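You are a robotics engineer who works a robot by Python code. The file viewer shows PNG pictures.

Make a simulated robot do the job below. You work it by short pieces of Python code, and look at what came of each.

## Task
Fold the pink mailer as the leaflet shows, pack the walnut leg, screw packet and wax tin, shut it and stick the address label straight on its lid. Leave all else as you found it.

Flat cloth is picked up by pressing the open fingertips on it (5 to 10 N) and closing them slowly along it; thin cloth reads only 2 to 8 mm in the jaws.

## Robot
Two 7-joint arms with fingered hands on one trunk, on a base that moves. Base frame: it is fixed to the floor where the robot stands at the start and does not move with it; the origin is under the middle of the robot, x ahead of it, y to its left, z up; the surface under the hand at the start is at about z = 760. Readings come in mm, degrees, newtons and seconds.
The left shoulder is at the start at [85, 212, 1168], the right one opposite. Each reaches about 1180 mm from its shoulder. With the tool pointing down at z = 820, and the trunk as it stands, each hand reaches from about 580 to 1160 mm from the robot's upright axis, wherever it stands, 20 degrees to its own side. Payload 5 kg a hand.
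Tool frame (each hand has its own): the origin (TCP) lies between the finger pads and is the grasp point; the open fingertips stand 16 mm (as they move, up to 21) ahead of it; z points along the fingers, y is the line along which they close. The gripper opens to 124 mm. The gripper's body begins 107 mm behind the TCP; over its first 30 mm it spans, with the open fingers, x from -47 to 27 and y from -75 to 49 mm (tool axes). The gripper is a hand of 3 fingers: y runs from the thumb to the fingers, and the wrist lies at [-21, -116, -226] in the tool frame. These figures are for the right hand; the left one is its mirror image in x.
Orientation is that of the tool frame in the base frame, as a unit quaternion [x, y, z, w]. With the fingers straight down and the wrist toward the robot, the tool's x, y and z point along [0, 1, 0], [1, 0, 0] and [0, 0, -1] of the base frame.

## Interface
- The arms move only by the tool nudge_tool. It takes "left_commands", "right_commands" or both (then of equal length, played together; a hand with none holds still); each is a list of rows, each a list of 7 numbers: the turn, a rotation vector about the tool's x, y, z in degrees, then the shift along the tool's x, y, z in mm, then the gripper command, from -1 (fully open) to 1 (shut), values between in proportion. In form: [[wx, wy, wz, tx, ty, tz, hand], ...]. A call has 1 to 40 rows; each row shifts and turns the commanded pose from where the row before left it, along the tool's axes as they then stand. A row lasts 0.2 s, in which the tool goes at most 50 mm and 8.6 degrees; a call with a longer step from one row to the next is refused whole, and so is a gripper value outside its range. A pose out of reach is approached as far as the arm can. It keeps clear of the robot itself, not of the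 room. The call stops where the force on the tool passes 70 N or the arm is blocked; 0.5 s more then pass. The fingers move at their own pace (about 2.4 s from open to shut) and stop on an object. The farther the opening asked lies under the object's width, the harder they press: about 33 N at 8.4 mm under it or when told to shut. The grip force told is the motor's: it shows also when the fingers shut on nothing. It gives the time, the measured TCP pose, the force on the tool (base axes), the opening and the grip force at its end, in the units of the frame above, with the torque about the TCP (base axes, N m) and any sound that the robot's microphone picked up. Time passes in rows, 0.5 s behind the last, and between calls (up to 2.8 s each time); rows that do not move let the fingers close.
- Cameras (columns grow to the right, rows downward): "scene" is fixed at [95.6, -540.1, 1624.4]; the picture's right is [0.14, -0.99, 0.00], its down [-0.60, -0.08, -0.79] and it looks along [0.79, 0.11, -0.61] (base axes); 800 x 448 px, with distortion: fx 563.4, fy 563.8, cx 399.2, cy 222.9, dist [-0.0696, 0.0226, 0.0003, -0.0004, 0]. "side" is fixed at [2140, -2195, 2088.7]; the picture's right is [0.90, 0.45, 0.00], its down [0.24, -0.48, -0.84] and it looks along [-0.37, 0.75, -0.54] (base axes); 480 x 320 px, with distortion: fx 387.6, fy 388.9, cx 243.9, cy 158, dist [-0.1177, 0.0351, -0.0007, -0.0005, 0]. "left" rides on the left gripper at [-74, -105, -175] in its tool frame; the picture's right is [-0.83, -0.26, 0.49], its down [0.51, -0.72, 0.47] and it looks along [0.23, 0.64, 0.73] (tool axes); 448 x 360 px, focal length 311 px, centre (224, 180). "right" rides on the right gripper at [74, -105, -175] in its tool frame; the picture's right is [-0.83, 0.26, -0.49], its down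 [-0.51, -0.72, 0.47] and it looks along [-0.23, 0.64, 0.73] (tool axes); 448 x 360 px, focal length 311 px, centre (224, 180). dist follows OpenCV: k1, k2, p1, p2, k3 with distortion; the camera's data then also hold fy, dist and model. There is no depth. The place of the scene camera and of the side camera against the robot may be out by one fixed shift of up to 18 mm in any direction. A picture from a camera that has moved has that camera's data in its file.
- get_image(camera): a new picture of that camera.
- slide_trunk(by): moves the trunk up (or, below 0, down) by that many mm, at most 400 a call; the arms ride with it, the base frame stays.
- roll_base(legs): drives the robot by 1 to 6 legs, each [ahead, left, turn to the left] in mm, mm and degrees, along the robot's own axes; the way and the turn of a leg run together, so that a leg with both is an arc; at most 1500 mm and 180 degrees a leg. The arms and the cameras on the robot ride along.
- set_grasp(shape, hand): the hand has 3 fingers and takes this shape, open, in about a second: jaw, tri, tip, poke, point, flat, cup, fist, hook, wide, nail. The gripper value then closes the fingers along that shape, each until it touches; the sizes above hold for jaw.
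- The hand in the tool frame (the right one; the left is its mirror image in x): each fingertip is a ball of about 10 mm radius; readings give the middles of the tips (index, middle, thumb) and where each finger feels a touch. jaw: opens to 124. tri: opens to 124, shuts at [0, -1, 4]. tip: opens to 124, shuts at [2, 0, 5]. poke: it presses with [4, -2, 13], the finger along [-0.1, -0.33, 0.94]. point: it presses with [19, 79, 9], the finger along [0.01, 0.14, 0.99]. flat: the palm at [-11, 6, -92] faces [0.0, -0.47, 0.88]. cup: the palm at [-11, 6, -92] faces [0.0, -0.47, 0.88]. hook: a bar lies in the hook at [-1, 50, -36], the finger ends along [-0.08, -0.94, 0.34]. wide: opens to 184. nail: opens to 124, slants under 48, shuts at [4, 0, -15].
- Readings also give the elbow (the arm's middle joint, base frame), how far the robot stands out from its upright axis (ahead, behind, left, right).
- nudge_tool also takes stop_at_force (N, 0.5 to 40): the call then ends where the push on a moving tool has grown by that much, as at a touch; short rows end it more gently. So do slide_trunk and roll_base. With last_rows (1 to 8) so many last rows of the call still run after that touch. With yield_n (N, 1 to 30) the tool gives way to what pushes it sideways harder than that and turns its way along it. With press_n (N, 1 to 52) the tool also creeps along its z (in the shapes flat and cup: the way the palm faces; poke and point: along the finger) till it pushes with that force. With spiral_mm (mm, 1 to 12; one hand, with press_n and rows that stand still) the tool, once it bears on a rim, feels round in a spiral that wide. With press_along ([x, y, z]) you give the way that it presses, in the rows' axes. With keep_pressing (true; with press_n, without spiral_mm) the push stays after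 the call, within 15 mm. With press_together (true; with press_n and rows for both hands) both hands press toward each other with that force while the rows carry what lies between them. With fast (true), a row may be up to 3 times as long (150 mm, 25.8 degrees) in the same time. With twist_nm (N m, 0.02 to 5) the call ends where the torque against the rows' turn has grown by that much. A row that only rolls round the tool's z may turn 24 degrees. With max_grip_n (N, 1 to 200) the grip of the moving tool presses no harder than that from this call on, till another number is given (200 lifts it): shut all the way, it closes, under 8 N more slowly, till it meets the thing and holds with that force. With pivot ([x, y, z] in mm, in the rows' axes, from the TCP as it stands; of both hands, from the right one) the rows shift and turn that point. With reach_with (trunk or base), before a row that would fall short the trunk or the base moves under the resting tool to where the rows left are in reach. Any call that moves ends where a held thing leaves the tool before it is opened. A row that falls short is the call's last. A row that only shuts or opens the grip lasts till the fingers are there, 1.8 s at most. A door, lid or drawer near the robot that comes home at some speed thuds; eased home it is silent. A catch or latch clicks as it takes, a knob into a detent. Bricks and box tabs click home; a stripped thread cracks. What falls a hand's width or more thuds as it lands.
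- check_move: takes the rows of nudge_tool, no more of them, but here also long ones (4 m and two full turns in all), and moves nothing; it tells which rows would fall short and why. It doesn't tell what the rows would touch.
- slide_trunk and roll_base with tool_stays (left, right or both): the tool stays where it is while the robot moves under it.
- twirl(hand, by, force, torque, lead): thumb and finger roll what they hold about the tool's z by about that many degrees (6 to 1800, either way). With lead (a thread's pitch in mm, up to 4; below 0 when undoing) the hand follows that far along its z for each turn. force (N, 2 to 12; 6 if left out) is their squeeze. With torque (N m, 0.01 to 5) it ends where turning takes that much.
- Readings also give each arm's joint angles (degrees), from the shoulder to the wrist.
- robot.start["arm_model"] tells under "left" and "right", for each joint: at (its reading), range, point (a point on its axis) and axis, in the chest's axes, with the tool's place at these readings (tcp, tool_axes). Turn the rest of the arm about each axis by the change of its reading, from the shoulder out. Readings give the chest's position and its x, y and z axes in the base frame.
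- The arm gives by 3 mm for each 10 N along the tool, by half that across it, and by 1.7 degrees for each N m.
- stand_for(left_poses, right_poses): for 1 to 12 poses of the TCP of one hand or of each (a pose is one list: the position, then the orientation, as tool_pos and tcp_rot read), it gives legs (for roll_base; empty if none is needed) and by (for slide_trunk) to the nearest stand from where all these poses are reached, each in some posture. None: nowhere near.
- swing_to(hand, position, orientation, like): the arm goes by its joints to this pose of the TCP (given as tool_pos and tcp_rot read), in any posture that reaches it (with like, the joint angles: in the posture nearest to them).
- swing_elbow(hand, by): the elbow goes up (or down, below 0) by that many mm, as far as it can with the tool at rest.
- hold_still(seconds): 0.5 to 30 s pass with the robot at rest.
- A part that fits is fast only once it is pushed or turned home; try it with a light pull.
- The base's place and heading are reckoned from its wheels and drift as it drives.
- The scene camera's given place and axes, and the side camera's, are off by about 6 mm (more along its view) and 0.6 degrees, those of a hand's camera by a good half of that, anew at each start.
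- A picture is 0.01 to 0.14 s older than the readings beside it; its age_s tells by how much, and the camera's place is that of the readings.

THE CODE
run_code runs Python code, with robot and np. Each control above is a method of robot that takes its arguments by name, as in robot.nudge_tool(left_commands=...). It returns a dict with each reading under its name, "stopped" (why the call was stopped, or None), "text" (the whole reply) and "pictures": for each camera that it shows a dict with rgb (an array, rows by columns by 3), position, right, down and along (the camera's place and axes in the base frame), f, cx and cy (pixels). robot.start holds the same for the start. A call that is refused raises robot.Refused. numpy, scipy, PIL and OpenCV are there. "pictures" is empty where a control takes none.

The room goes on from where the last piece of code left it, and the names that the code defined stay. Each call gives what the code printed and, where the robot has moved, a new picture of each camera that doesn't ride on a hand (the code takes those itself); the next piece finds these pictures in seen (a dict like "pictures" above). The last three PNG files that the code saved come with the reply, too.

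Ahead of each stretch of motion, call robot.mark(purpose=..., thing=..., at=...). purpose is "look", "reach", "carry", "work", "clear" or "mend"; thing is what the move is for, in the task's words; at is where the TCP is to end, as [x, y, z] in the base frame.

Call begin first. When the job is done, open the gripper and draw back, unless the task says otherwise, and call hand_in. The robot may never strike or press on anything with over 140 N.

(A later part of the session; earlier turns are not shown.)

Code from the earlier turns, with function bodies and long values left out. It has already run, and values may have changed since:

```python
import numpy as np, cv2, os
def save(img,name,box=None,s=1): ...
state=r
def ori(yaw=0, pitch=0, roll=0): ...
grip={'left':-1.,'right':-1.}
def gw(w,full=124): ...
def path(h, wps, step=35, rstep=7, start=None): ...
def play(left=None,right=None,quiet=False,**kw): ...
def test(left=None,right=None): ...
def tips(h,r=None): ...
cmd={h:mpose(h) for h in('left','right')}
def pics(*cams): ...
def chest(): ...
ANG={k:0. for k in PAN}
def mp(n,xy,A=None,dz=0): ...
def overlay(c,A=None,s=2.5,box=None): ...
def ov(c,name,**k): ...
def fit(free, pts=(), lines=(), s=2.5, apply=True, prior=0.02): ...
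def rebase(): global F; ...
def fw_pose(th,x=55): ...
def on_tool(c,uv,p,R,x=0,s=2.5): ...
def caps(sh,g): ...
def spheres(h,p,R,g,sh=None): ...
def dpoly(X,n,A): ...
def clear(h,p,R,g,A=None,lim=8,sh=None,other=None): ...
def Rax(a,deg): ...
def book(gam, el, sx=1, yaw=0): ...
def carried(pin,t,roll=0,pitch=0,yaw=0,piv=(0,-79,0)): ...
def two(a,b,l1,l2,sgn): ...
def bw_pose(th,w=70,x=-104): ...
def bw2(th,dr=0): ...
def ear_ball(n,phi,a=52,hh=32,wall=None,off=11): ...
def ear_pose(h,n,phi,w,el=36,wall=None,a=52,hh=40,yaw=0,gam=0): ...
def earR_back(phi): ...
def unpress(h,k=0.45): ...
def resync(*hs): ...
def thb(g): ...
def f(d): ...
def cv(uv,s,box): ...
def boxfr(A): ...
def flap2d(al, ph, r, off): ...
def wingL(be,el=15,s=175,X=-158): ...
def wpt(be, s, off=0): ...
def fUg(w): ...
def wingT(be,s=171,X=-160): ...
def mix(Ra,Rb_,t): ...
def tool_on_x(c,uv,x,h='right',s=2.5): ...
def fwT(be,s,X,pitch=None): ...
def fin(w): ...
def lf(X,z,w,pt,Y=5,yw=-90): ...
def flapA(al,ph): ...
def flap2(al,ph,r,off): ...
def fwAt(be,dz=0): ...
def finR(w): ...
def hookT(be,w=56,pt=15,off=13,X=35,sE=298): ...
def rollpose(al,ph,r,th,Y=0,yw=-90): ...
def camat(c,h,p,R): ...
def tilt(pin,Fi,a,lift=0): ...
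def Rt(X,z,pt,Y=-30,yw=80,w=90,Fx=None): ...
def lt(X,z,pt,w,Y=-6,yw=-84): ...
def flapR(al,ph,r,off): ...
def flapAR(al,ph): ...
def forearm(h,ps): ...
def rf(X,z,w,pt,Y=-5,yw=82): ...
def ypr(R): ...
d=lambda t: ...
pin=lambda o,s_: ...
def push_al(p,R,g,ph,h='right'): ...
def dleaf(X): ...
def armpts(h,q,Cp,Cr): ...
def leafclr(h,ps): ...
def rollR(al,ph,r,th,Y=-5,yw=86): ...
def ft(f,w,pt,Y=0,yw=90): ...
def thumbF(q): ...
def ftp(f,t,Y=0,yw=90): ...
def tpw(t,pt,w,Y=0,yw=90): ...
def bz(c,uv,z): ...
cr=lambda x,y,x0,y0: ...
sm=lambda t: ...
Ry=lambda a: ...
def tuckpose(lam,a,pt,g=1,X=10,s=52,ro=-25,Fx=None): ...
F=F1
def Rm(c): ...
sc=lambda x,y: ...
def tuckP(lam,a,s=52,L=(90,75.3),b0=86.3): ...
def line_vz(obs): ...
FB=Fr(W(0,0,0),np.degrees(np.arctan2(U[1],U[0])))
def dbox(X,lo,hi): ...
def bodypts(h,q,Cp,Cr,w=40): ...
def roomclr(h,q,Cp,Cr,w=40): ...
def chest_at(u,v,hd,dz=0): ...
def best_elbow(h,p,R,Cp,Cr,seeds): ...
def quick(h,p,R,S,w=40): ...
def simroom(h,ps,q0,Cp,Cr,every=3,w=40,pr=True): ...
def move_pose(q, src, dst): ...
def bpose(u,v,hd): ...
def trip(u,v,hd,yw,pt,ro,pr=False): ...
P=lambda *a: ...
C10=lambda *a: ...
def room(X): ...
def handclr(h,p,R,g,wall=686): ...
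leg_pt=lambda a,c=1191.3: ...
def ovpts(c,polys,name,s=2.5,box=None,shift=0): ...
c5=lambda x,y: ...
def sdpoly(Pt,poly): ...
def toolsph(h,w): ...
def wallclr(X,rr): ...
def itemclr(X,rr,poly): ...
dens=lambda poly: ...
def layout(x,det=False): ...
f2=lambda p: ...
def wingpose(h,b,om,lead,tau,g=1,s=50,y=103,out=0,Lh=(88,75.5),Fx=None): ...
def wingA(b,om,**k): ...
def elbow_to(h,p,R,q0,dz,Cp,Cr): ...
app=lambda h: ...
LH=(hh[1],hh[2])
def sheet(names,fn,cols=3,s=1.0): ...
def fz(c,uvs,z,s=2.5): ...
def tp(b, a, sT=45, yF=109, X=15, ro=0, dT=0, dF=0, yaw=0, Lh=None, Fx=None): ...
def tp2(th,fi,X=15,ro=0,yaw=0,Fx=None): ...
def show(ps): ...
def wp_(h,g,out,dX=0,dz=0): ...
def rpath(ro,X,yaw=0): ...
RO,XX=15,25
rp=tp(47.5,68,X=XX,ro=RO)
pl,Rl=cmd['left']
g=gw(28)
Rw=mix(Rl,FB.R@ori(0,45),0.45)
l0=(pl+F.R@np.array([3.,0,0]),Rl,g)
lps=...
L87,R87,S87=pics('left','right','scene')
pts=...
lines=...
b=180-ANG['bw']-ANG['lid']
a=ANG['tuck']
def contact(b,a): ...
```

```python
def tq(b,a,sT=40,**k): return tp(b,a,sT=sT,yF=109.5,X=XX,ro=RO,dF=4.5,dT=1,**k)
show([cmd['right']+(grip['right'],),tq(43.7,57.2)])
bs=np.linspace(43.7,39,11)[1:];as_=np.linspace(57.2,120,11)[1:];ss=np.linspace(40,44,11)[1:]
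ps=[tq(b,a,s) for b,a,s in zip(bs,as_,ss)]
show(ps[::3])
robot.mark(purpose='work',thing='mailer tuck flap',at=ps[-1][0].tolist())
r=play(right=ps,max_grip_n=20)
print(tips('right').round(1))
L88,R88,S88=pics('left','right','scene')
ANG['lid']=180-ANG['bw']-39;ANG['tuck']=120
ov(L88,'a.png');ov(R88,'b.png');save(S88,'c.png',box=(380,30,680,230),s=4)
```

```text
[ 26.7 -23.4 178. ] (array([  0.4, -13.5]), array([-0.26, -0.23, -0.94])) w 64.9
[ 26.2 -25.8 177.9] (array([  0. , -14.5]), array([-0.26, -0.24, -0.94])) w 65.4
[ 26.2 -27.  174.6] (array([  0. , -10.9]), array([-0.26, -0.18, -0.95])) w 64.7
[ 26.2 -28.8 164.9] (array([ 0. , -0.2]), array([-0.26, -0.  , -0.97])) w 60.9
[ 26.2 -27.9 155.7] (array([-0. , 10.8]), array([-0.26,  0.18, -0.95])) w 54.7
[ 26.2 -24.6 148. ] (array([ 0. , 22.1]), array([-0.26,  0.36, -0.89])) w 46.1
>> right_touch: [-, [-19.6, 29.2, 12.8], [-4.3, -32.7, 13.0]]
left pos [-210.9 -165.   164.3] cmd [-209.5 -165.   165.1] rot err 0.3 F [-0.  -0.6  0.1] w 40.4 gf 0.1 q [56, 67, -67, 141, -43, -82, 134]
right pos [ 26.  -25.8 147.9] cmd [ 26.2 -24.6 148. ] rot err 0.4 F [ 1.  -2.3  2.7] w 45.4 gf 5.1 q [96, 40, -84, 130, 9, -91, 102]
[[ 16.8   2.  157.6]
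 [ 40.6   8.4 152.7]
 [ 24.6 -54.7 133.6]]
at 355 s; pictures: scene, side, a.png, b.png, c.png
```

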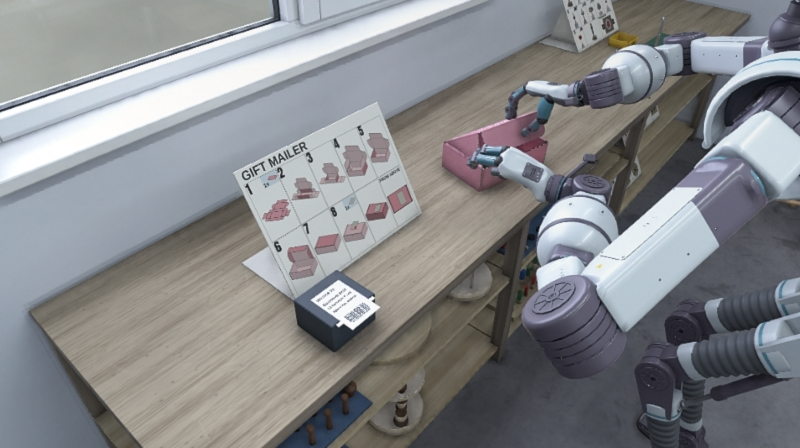

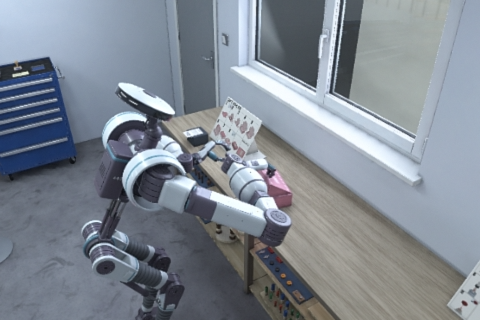

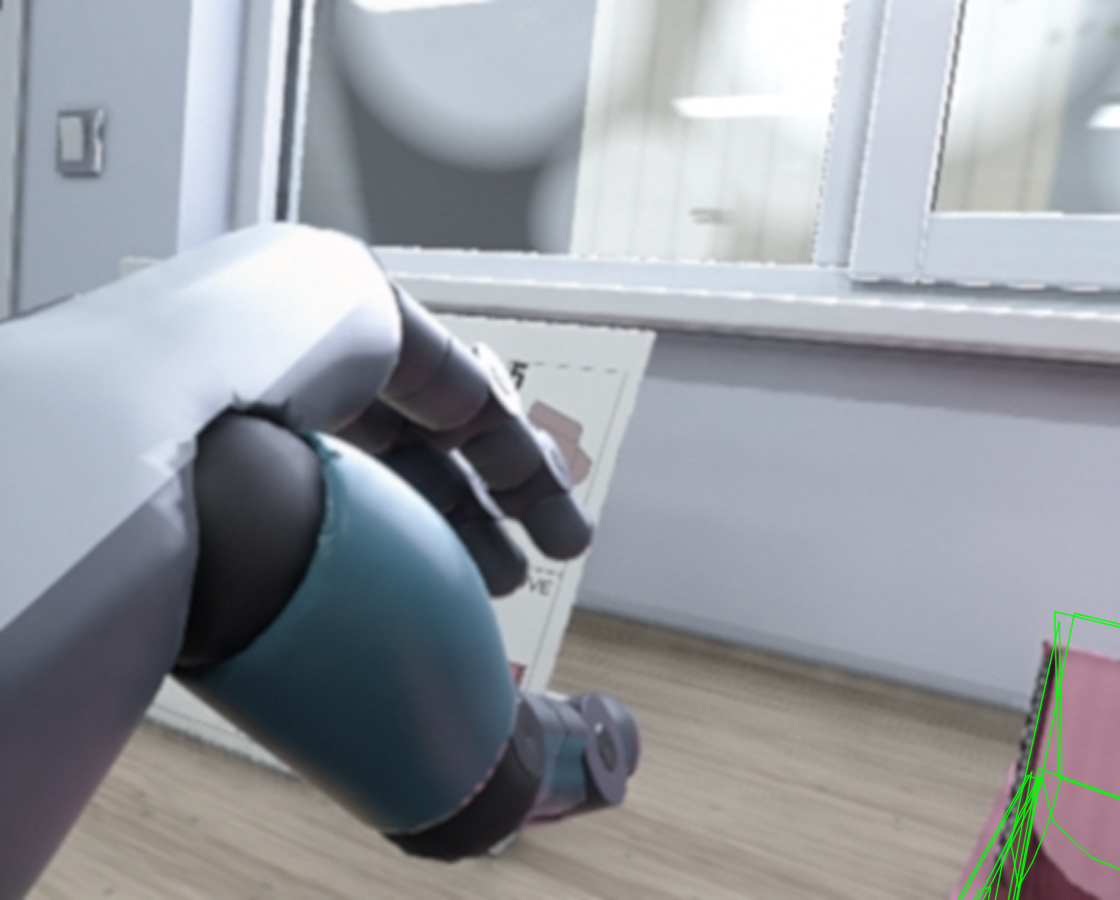

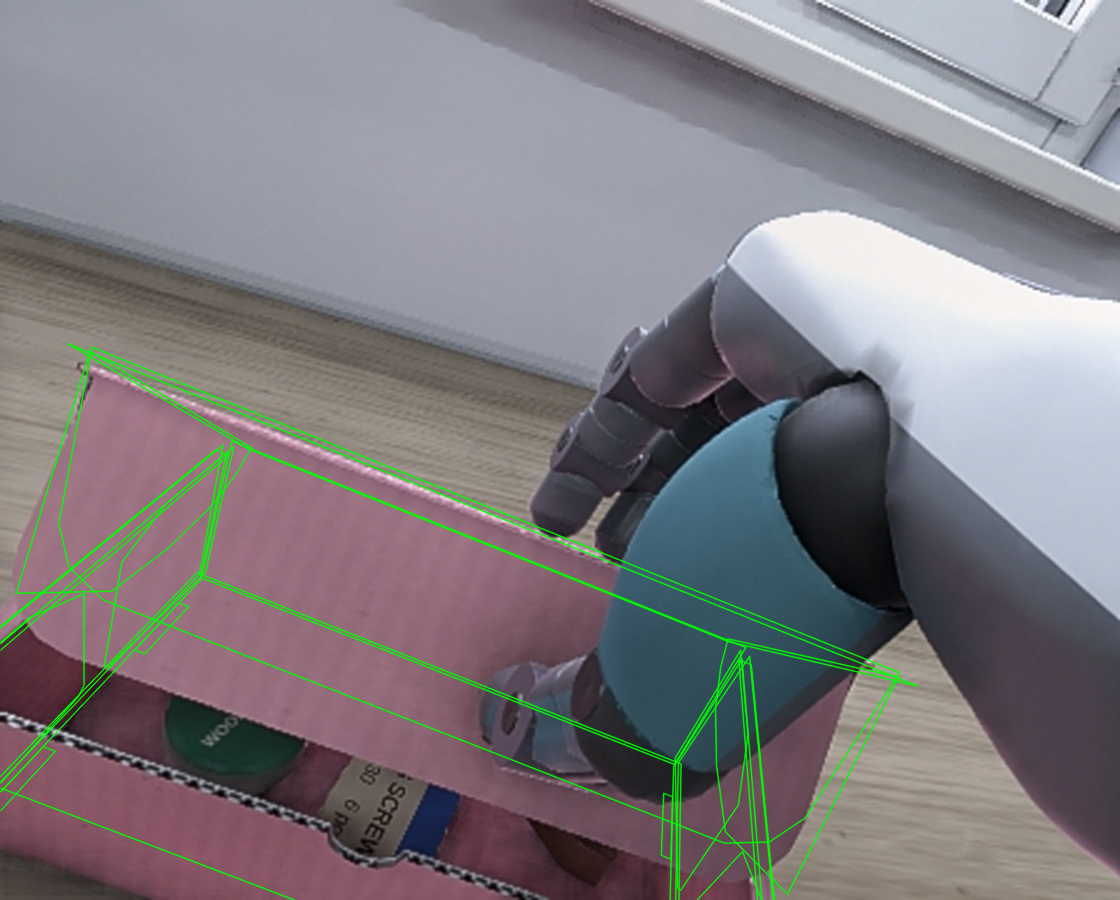

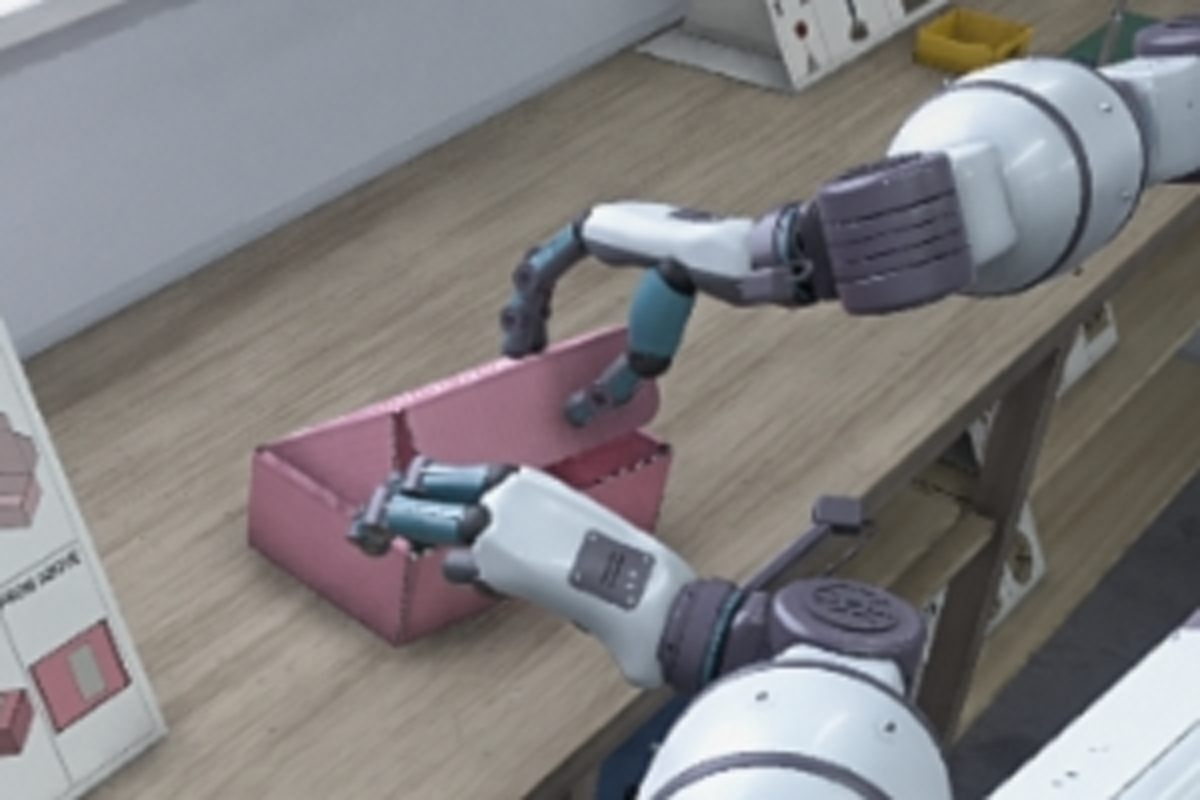

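```python
pts=[(R88,'lid',(-115,308),(80,367)),(L88,'lid',(-115,308),(1046,643)),(R88,'fw',(0,-144),(372,862))]
lines=[(R88,'lid',(-115,310),(115,310),(600,562)),(R88,'tuck',(-94,380),(94,380),(120,672)),(R88,'tuck',(-94,380),(94,380),(640,856)),
 (R88,'fw',(-123,-154),(123,-154),(5,718)),(R88,'fw',(-123,-154),(123,-154),(535,896)),(R88,'tuck',(110,310),(110,362),(830,760)),(R88,'tuck',(-110,310),(-110,362),(40,505))]
fit(['x','y','yaw','lid','tuck'],pts,lines,prior=0.02)
rebase()
b=180-ANG['bw']-ANG['lid'];a=ANG['tuck'];print(b,a);contact(b,a)
ov(R88,'b.png')
```

```text
{'x': -3.4, 'y': 21.2, 'yaw': 2.7, 'lid': 60.4, 'tuck': 86.1} res [ 2.4  1.2  0.6 -0.9 -3.3 -0.7  0.2 -1.4  0.3 -0.7 -0.5 -1.   0. ]
33.93831570328623 86.11914765534206
finger y 131.9 off 9.8
finger y 124.7 off 8.6
thumb s 42.7 off 8.9
at 355 s; pictures: b.png
```

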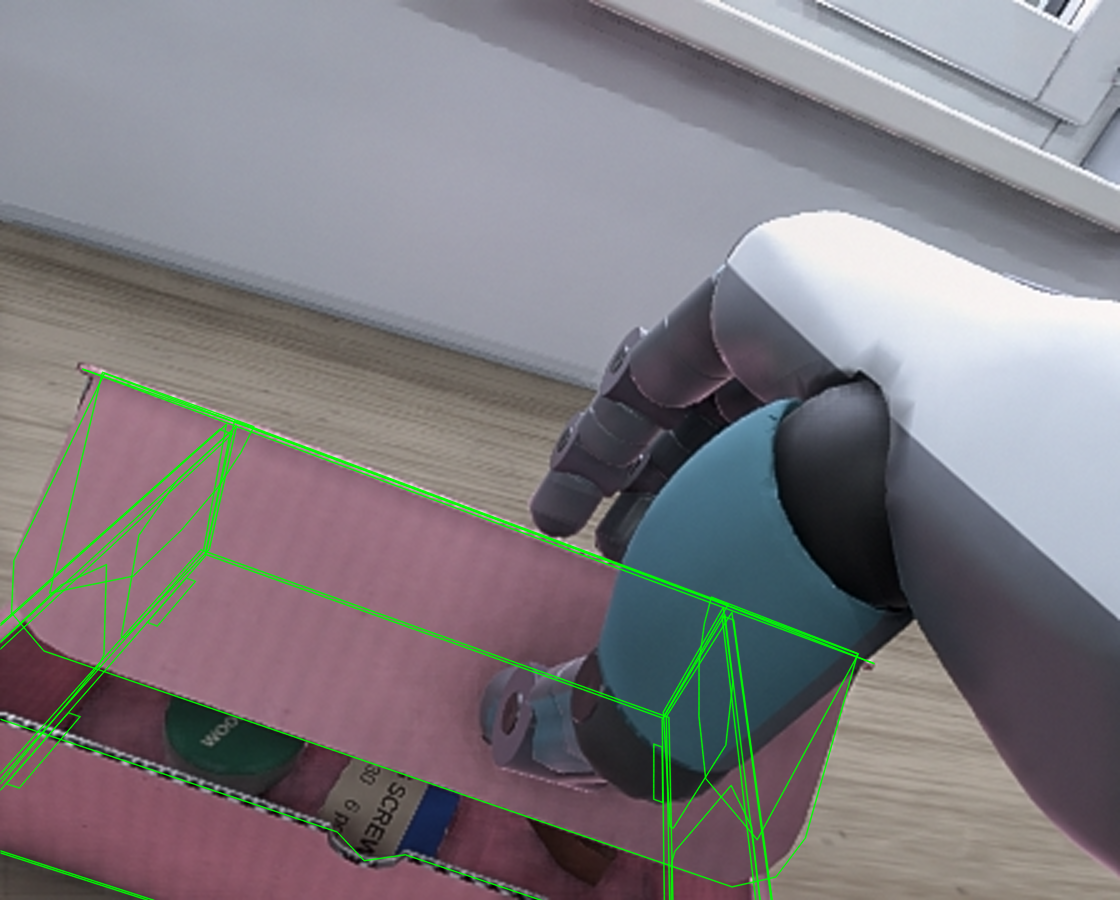

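```python
def contact_cmd(b,a):
    p,R=cmd['right'];w=(1-grip['right'])*62
    th=F.l(p+R@np.array([0,-(w/2+11),4.5]))[1:];fi=F.l(p+R@np.array([0,(w/2+11),4.5]))[1:]
    rb=np.radians(b);ey=np.array([-np.cos(rb),np.sin(rb)]);no=np.array([np.sin(rb),np.cos(rb)])
    T=np.array(LH[:2])+154*ey;ra=np.radians(b-a);et=np.array([-np.cos(ra),np.sin(ra)]);nt=np.array([np.sin(ra),np.cos(ra)])
    return dict(sT=(th-T)@et,dT=(th-T)@nt-11,yF=(fi-LH[:2])@ey,dF=(fi-LH[:2])@no-11,X=F.l(p+R@np.array([0,0,4.5]))[0])
k0=contact_cmd(32.5,89);print(k0,ypr(cmd['right'][1]))
def tr(b,a,sT,**k):
    kk=dict(k0);kk.update(sT=sT,ro=RO,yaw=ypr(cmd['right'][1])[0][0]*0-2.7);kk.update(k);return tp(b,a,**kk)
show([cmd['right']+(grip['right'],),tr(32.5,89,k0['sT'])])
ps=[tr(b,a,s) for b,a,s in zip(np.linspace(32.5,29,7)[1:],np.linspace(89,114,7)[1:],np.linspace(k0['sT']-2,k0['sT']-10,7)[1:])]
show(ps)
```

```text
{'sT': np.float64(39.9409250223381), 'dT': np.float64(-0.31708078304883713), 'yF': np.float64(126.00772879222974), 'dF': np.float64(4.713275205239066), 'X': np.float64(26.33724755180781)} (array([-2.7, 22.1]), array([-0.24,  0.38, -0.89]))
[ 27.4 -47.1 148. ] (array([-2.7, 22.1]), array([-0.24,  0.38, -0.89])) w 46.1
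[ 27.4 -47.1 148. ] (array([-2.7, 22.1]), array([-0.24,  0.38, -0.89])) w 46.0
[ 27.4 -46.1 147. ] (array([-2.7, 23.4]), array([-0.24,  0.39, -0.89])) w 42.3
[ 27.4 -45.6 145.4] (array([-2.7, 25.5]), array([-0.24,  0.43, -0.87])) w 40.2
[ 27.4 -45.1 143.8] (array([-2.7, 27.4]), array([-0.24,  0.46, -0.86])) w 38.1
[ 27.4 -44.6 142.3] (array([-2.7, 29.3]), array([-0.24,  0.48, -0.84])) w 36.0
[ 27.4 -44.2 141. ] (array([-2.7, 31.1]), array([-0.24,  0.51, -0.83])) w 33.9
[ 27.4 -43.8 139.8] (array([-2.7, 32.7]), array([-0.23,  0.53, -0.81])) w 31.9
at 355 s; pictures: none, as the robot has not moved
```

```python
ps=[tr(b,a,s) for b,a,s in zip(np.linspace(32.5,29,5)[1:],np.linspace(89,114,5)[1:],np.linspace(k0['sT'],k0['sT']-10,5)[1:])]
show(ps)
robot.mark(purpose='work',thing='mailer tuck flap',at=ps[-1][0].tolist())
r=play(right=ps,max_grip_n=25)
print(tips('right').round(1))
L89,R89,S89=pics('left','right','scene')
ANG['lid']=180-ANG['bw']-29;ANG['tuck']=114
ov(L89,'a.png');ov(R89,'b.png');save(S89,'c.png',box=(380,30,680,230),s=4)
```

```text
[ 27.4 -46.2 145.5] (array([-2.7, 25.3]), array([-0.24,  0.42, -0.87])) w 42.4
[ 27.4 -45.3 143.3] (array([-2.7, 28.1]), array([-0.24,  0.47, -0.85])) w 38.9
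[ 27.4 -44.5 141.4] (array([-2.7, 30.6]), array([-0.24,  0.5 , -0.83])) w 35.3
[ 27.4 -43.8 139.8] (array([-2.7, 32.7]), array([-0.23,  0.53, -0.81])) w 31.9
>> right_touch: [[6.7, 18.9, 8.2], [-16.2, 24.7, 8.6], [-6.5, -30.2, 14.1]]
left pos [-215.9 -176.3  164.2] cmd [-214.5 -176.4  165.1] rot err 0.3 F [ 0.8  0.1 -0.3] w 40.4 gf 0.0 q [56, 67, -67, 141, -43, -82, 134]
right pos [ 28.2 -44.9 140. ] cmd [ 27.4 -43.8 139.8] rot err 0.2 F [ 0.6 -1.8  2.7] w 39.4 gf 4.7 q [93, 39, -90, 129, -7, -92, 104]
[[ 20.6 -19.9 151.8]
 [ 44.2 -14.7 149.8]
 [ 25.7 -68.3 121.4]]
at 357 s; pictures: scene, side, a.png, b.png, c.png
```

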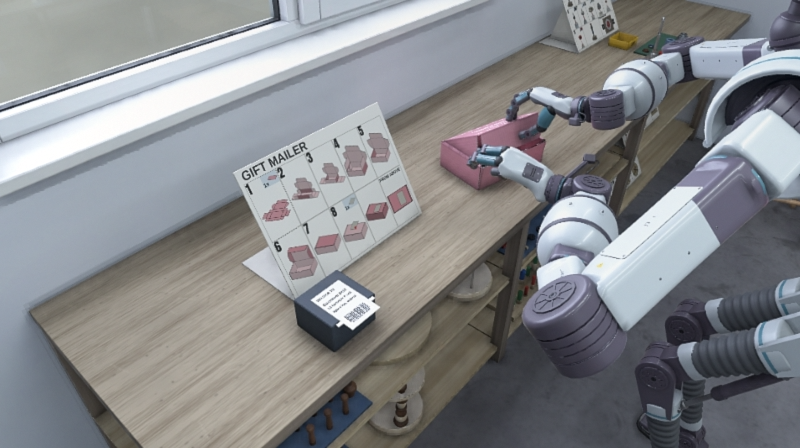

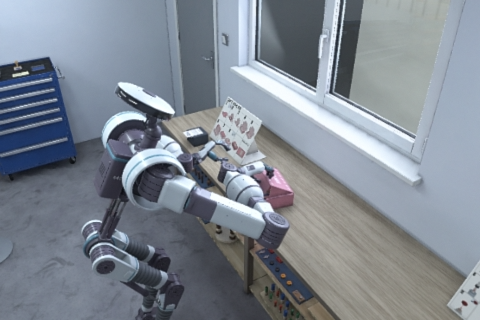

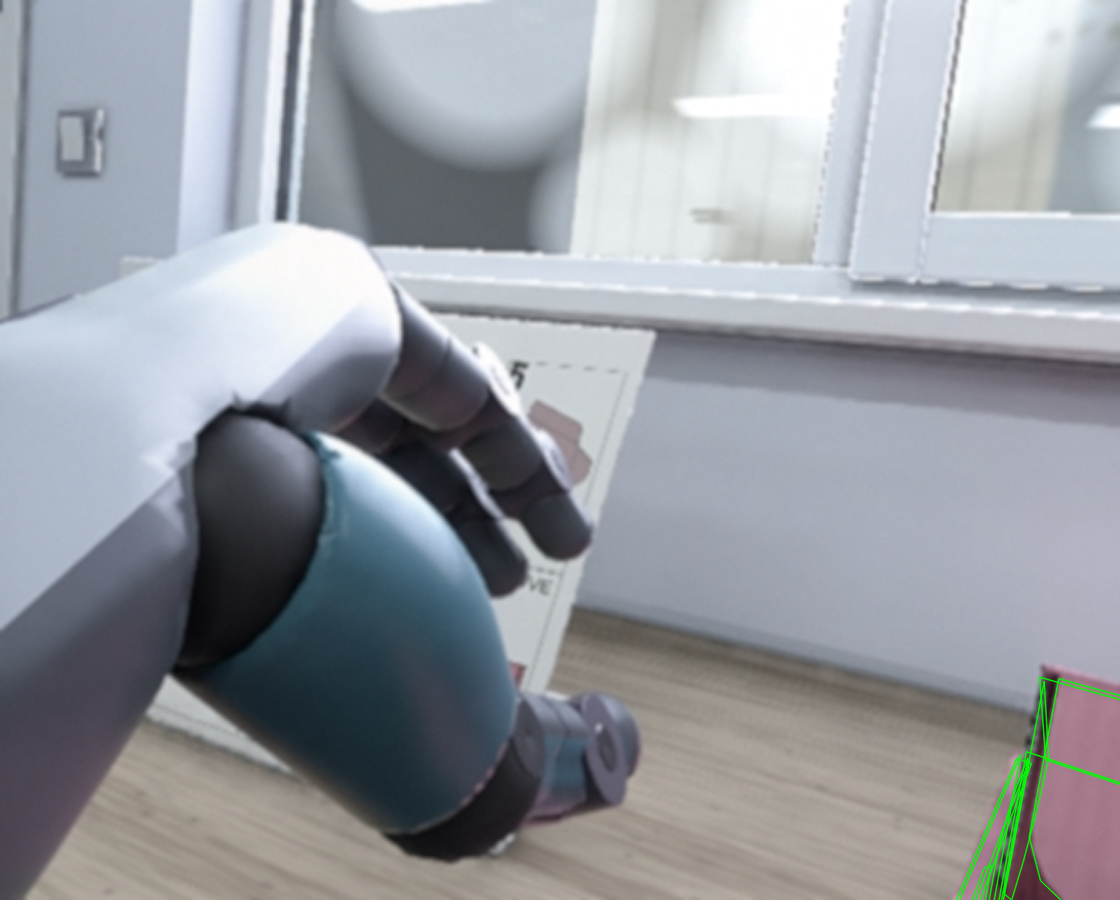

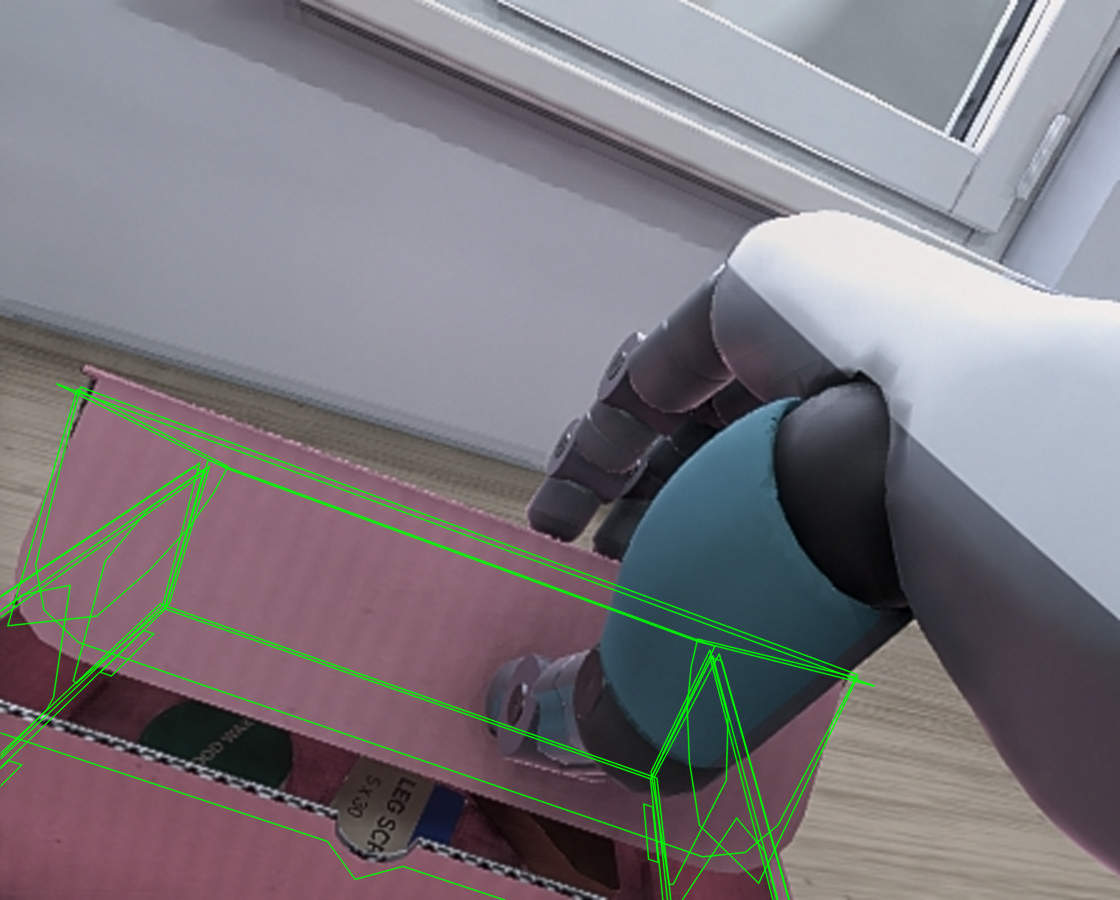

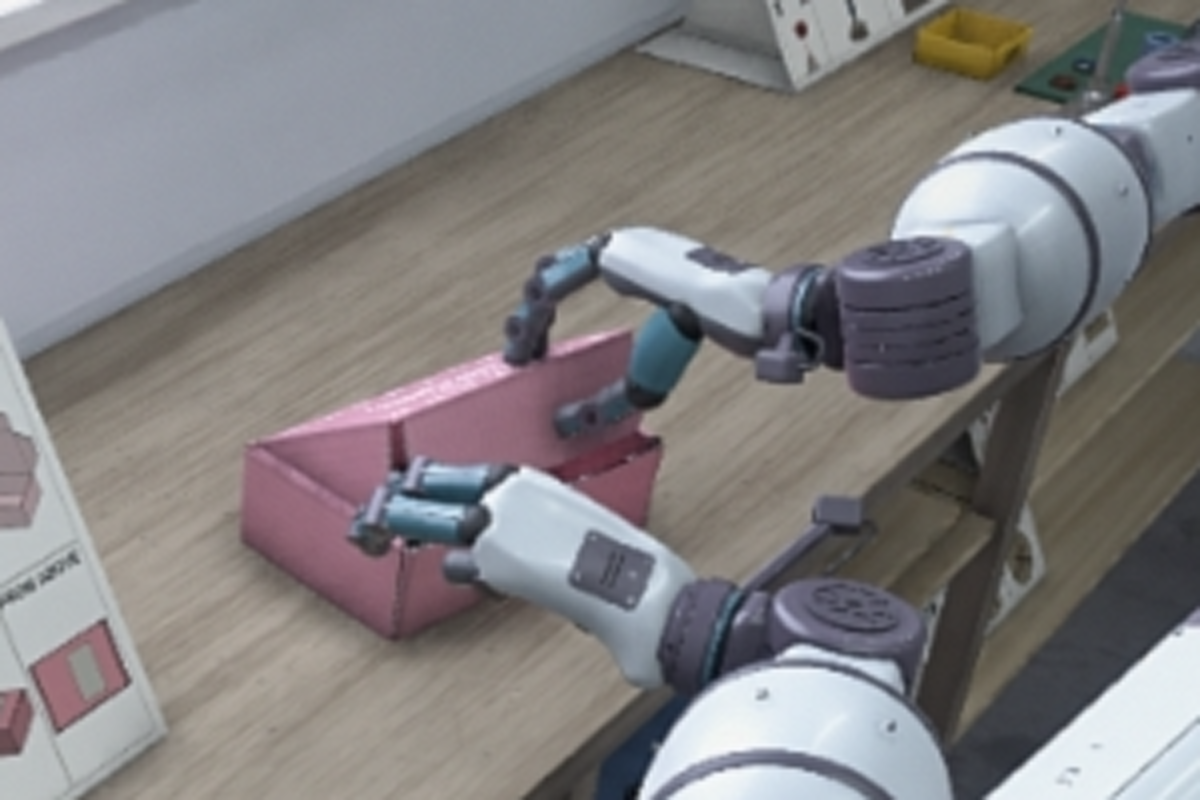

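```python
pts=[(R89,'lid',(-115,308),(85,369)),(L89,'lid',(-115,308),(1043,666)),(R89,'fw',(0,-144),(370,857))]
lines=[(R89,'lid',(-115,310),(115,310),(600,556)),(R89,'tuck',(-94,380),(94,380),(120,673)),(R89,'tuck',(-94,380),(94,380),(640,849)),
 (R89,'fw',(-123,-154),(123,-154),(5,706)),(R89,'fw',(-123,-154),(123,-154),(590,895)),(R89,'tuck',(110,310),(110,362),(815,780)),(R89,'tuck',(-110,310),(-110,362),(40,515))]
fit(['x','y','yaw','lid','tuck'],pts,lines,prior=0.02)
rebase()
b=180-ANG['bw']-ANG['lid'];a=ANG['tuck'];print(b,a);contact(b,a)
print('tuck tip',mp('tuck',(0,380)).round(1),'fw top',mp('fw',(0,-154)).round(1))
ov(R89,'b.png');print(state['text'])
```

```text
{'x': 0.3, 'y': 8.5, 'yaw': 0.7, 'lid': 64.2, 'tuck': 92.6} res [ 0.5  0.5  1.5 -0.3 -0.5 -1.1 -0.6 -0.2  0.8 -0.6 -0.7 -0.2 -0.9]
30.142937898301852 92.55424129441255
finger y 135.5 off 9.1
finger y 130.2 off 9.9
thumb s 41.1 off 10.0
tuck tip [[  0.1 -79.8  90.6]] fw top [[  0.1 -84.7  73.8]]
time: 356.7
left_tool_pos: [1237.1, -606.0, 926.2]
left_tcp_rot: [0.025, 0.859, 0.354, 0.369]
left_ft_force: [0.6, -0.5, -0.3]
left_ft_torque: [-0.02, 0.02, 0.01]
left_gripper_width: 40.4
left_grip_force: 0.0
left_shape: jaw
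left_fingertips: [[-8.1, 29.7, 4.1], [15.0, 30.2, 4.3], [0.5, -31.1, 2.7]]
left_joint angles: [55.8, 67.2, -66.8, 140.8, -43.3, -82.4, 133.8]
left_elbow: [670.7, -729.3, 1016.0]
right_tool_pos: [1501.1, -690.5, 902.0]
right_tcp_rot: [0.36, 0.881, 0.306, 0.0]
right_ft_force: [-0.9, -1.7, 2.7]
right_ft_torque: [-0.06, 0.06, 0.03]
right_gripper_width: 39.4
right_grip_force: 4.7
right_shape: jaw
right_fingertips: [[7.6, 27.0, 5.5], [-16.2, 31.3, 4.3], [0.5, -29.9, 3.2]]
right_touch: [[6.7, 18.9, 8.2], [-16.2, 24.7, 8.6], [-6.5, -30.2, 14.1]]
right_joint angles: [93.3, 39.2, -89.5, 129.4, -7.2, -91.7, 103.6]
right_elbow: [1738.1, -1166.5, 1032.1]
right joints allow a turn about the tool's z of: [90.0, -120.0]
trunk travel left (down, up): [-398.0, 165.0]
robot x, y, heading: [1093.9, -1243.9, 55.4]
stands out: [735.0, 271.0, 720.0, 561.0]
chest position: [1129.2, -1194.6, 1214.4]
chest axes: [[0.4916, 0.7165, -0.4949], [-0.8246, 0.5657, -0.0001], [0.2799, 0.4081, 0.869]]
stops so far: 1
at 357 s; pictures: b.png
```

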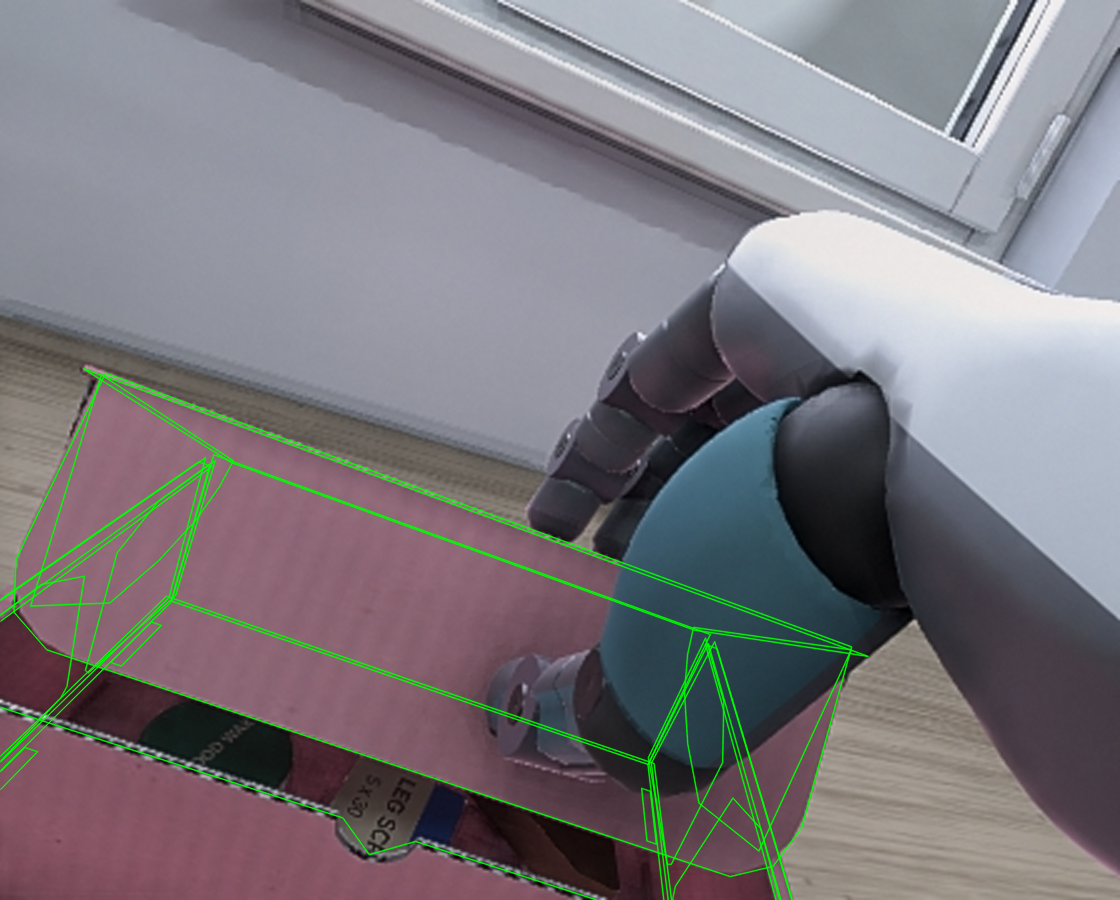

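```python
gsave=grip['right'];grip['right']=gw(39.4)
k0=contact_cmd(30.0,93);grip['right']=gsave;print(k0,ypr(cmd['right'][1]))
YW=ypr(cmd['right'][1])[0][0]
def tr(b,a,sT,**k):
    kk=dict(k0);kk.update(sT=sT,ro=RO,yaw=YW);kk.update(k);return tp(b,a,**kk)
show([cmd['right']+(grip['right'],),tr(30,93,k0['sT'])])
ps=[tr(b,a,s) for b,a,s in zip(np.linspace(30,25.8,4)[1:],np.linspace(93,104,4)[1:],np.linspace(k0['sT'],k0['sT']-8,4)[1:])]
show(ps)
ps=[(p,R,gw(24)) for p,R,g in ps]
robot.mark(purpose='work',thing='mailer lid and tuck flap',at=ps[-1][0].tolist())
r=play(right=ps,max_grip_n=10)
print(tips('right').round(1))
L90,R90,S90=pics('left','right','scene')
ANG['lid']=180-ANG['bw']-25.8;ANG['tuck']=100
ov(R90,'a.png');save(R90,'b.png',s=2.5);save(S90,'c.png',box=(420,80,600,200),s=6)
```

```text
{'sT': np.float64(41.673086708290704), 'dT': np.float64(-2.4895975720717107), 'yF': np.float64(132.19591331663887), 'dF': np.float64(1.4327316489821733), 'X': np.float64(25.37268837135741)} (array([-3.4, 32.7]), array([-0.23,  0.54, -0.81]))
[ 26.4 -52.6 139.8] (array([-3.4, 32.7]), array([-0.23,  0.54, -0.81])) w 31.9
[ 26.4 -52.6 139.8] (array([-3.4, 32.7]), array([-0.23,  0.54, -0.81])) w 39.3
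[ 26.4 -52.6 136.9] (array([-3.4, 35.1]), array([-0.23,  0.57, -0.79])) w 36.2
[ 26.4 -52.6 134.1] (array([-3.4, 37.3]), array([-0.22,  0.6 , -0.77])) w 33.1
[ 26.4 -52.7 131.5] (array([-3.4, 39.3]), array([-0.22,  0.63, -0.75])) w 30.0
>> right_touch: [[8.0, 18.7, 8.1], [-16.5, 21.9, 7.4], [-6.4, -28.8, 14.4]]
left pos [-216.6 -182.4  165. ] cmd [-217.2 -182.2  165.1] rot err 0.3 F [ 0.6 -0.1  0. ] w 40.4 gf 0.1 q [56, 67, -67, 141, -43, -82, 134]
right pos [ 26.7 -55.1 131.3] cmd [ 26.4 -52.7 131.5] rot err 0.2 F [ 0.6 -1.   1.7] w 35.4 gf 4.8 q [92, 39, -93, 129, -17, -93, 105]
[[ 18.4 -32.7 146. ]
 [ 42.8 -28.  142.6]
 [ 24.1 -73.7 110.4]]
at 358 s; pictures: scene, side, a.png, b.png, c.png
```

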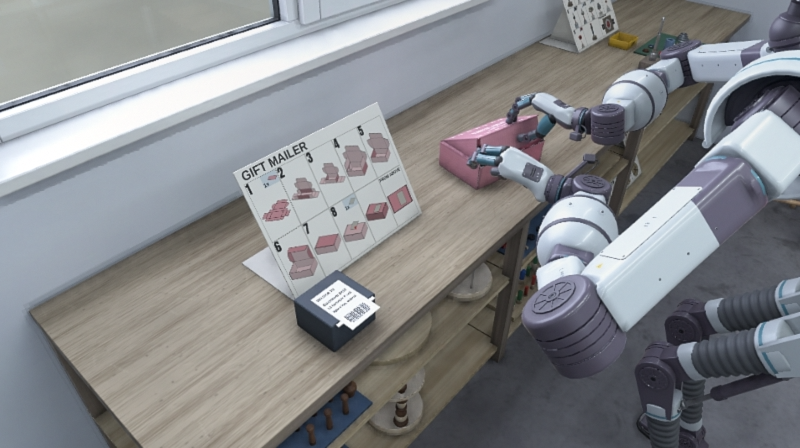

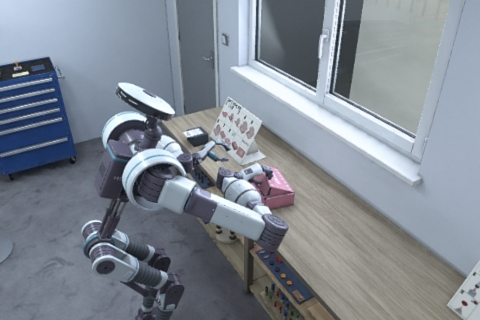

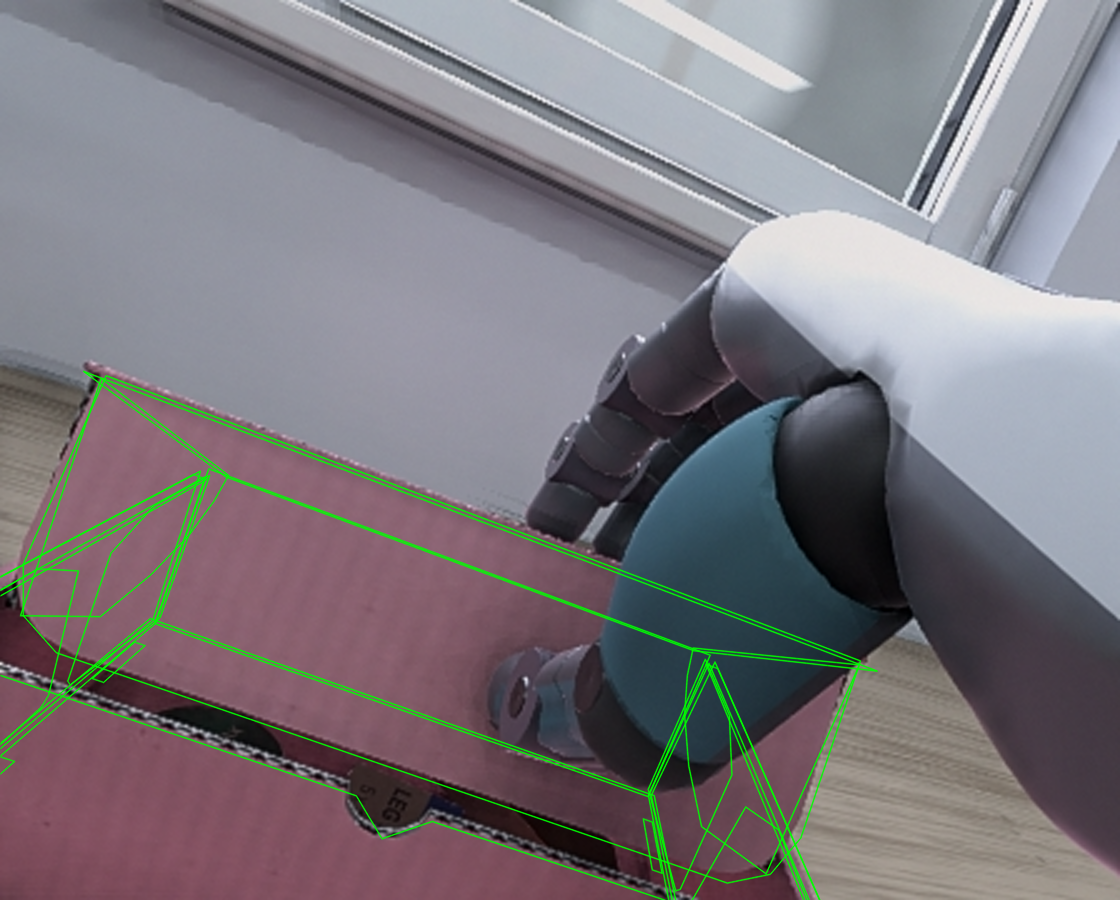

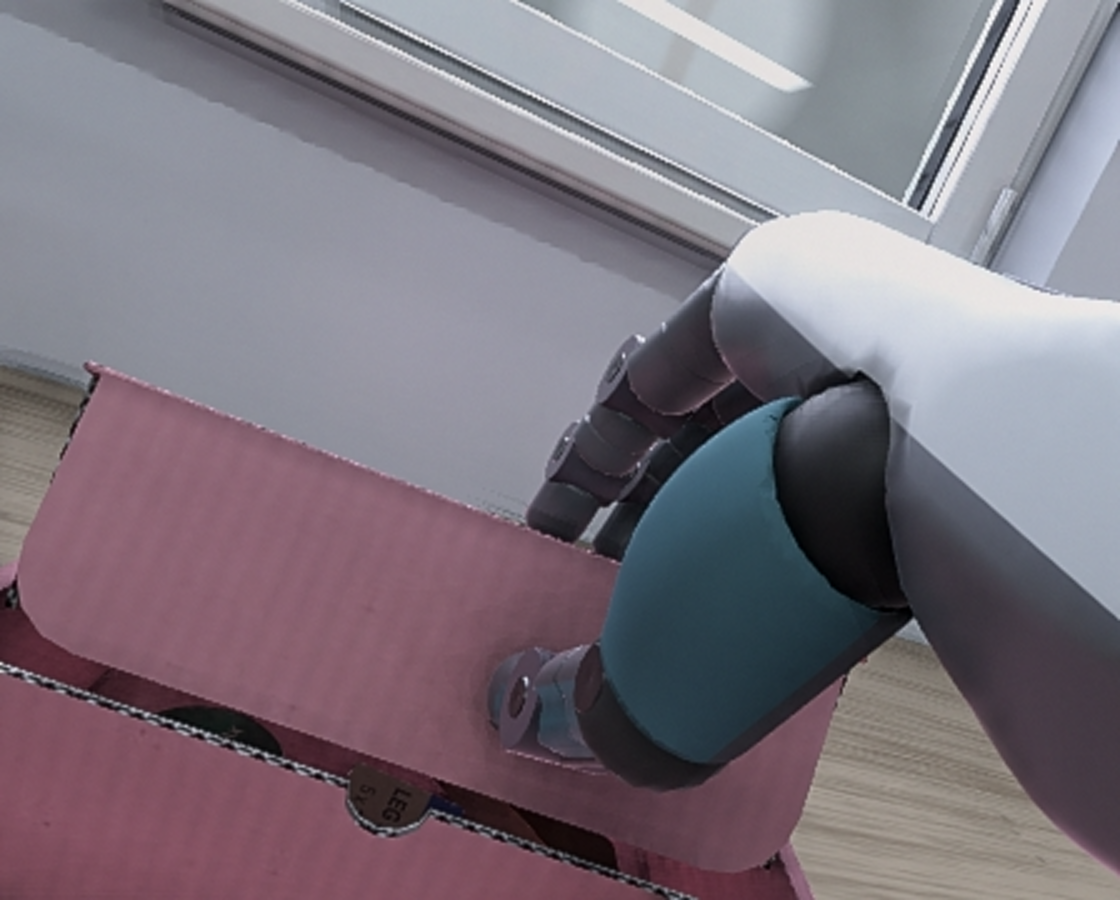

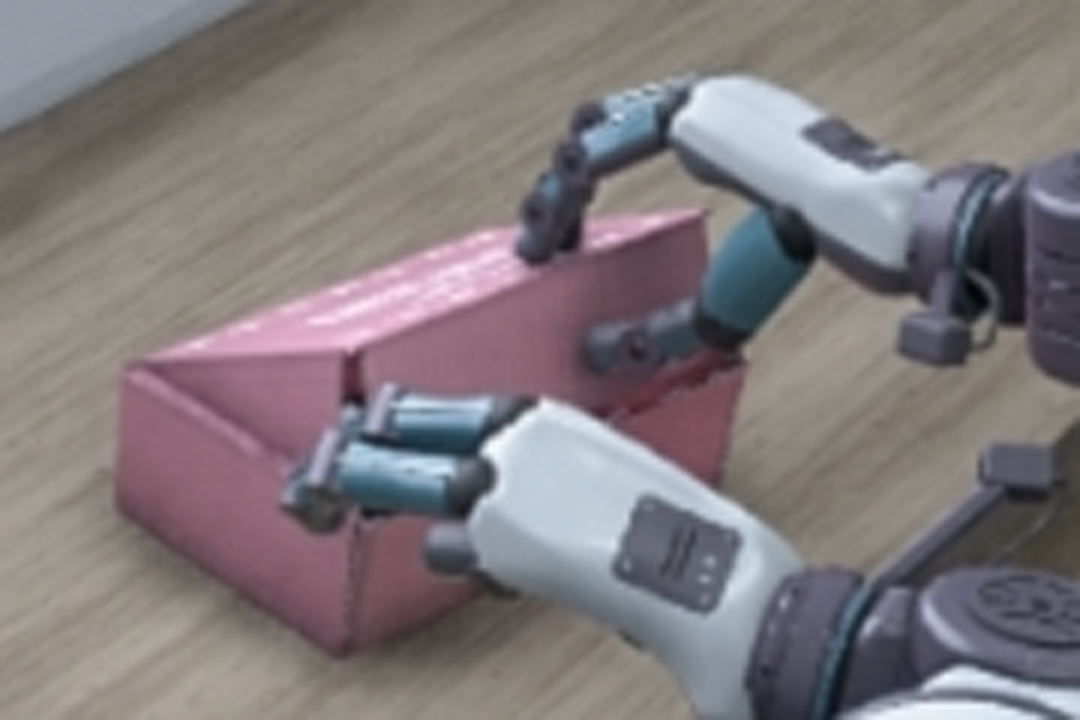

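```python
pts=[(R90,'lid',(-115,308),(86,365)),(R90,'fw',(0,-144),(381,833))]
lines=[(R90,'lid',(-115,310),(115,310),(600,557)),(R90,'tuck',(-94,380),(94,380),(120,669)),(R90,'tuck',(-94,380),(94,380),(640,848)),
 (R90,'fw',(-123,-154),(123,-154),(5,668)),(R90,'fw',(-123,-154),(123,-154),(680,897)),(R90,'tuck',(110,310),(110,362),(812,775)),(R90,'tuck',(-110,310),(-110,362),(45,500))]
fit(['x','y','yaw','lid','tuck'],pts,lines,prior=0.02)
rebase()
b=180-ANG['bw']-ANG['lid'];a=ANG['tuck'];print(b,a);contact(b,a)
print('tuck tip',mp('tuck',(0,380)).round(1),'fw top',mp('fw',(0,-154)).round(1))
ov(R90,'b.png');print(state['right_fingertips'])
```

```text
{'x': -1.7, 'y': 2.2, 'yaw': 0.4, 'lid': 68.1, 'tuck': 97.5} res [ 0.3  0.4 -0.7 -0.9 -0.3 -0.   0.8 -1.1 -0.1  0.8 -0.1]
26.318266586202157 97.47212236814546
finger y 137.8 off 10.1
finger y 132.2 off 9.1
thumb s 39.0 off 9.9
tuck tip [[  0.1 -74.8  77.5]] fw top [[  0.1 -84.7  73.8]]
[[8.6, 26.2, 4.9], [-16.3, 28.8, 5.0], [0.4, -27.7, 4.5]]
at 358 s; pictures: b.png
```

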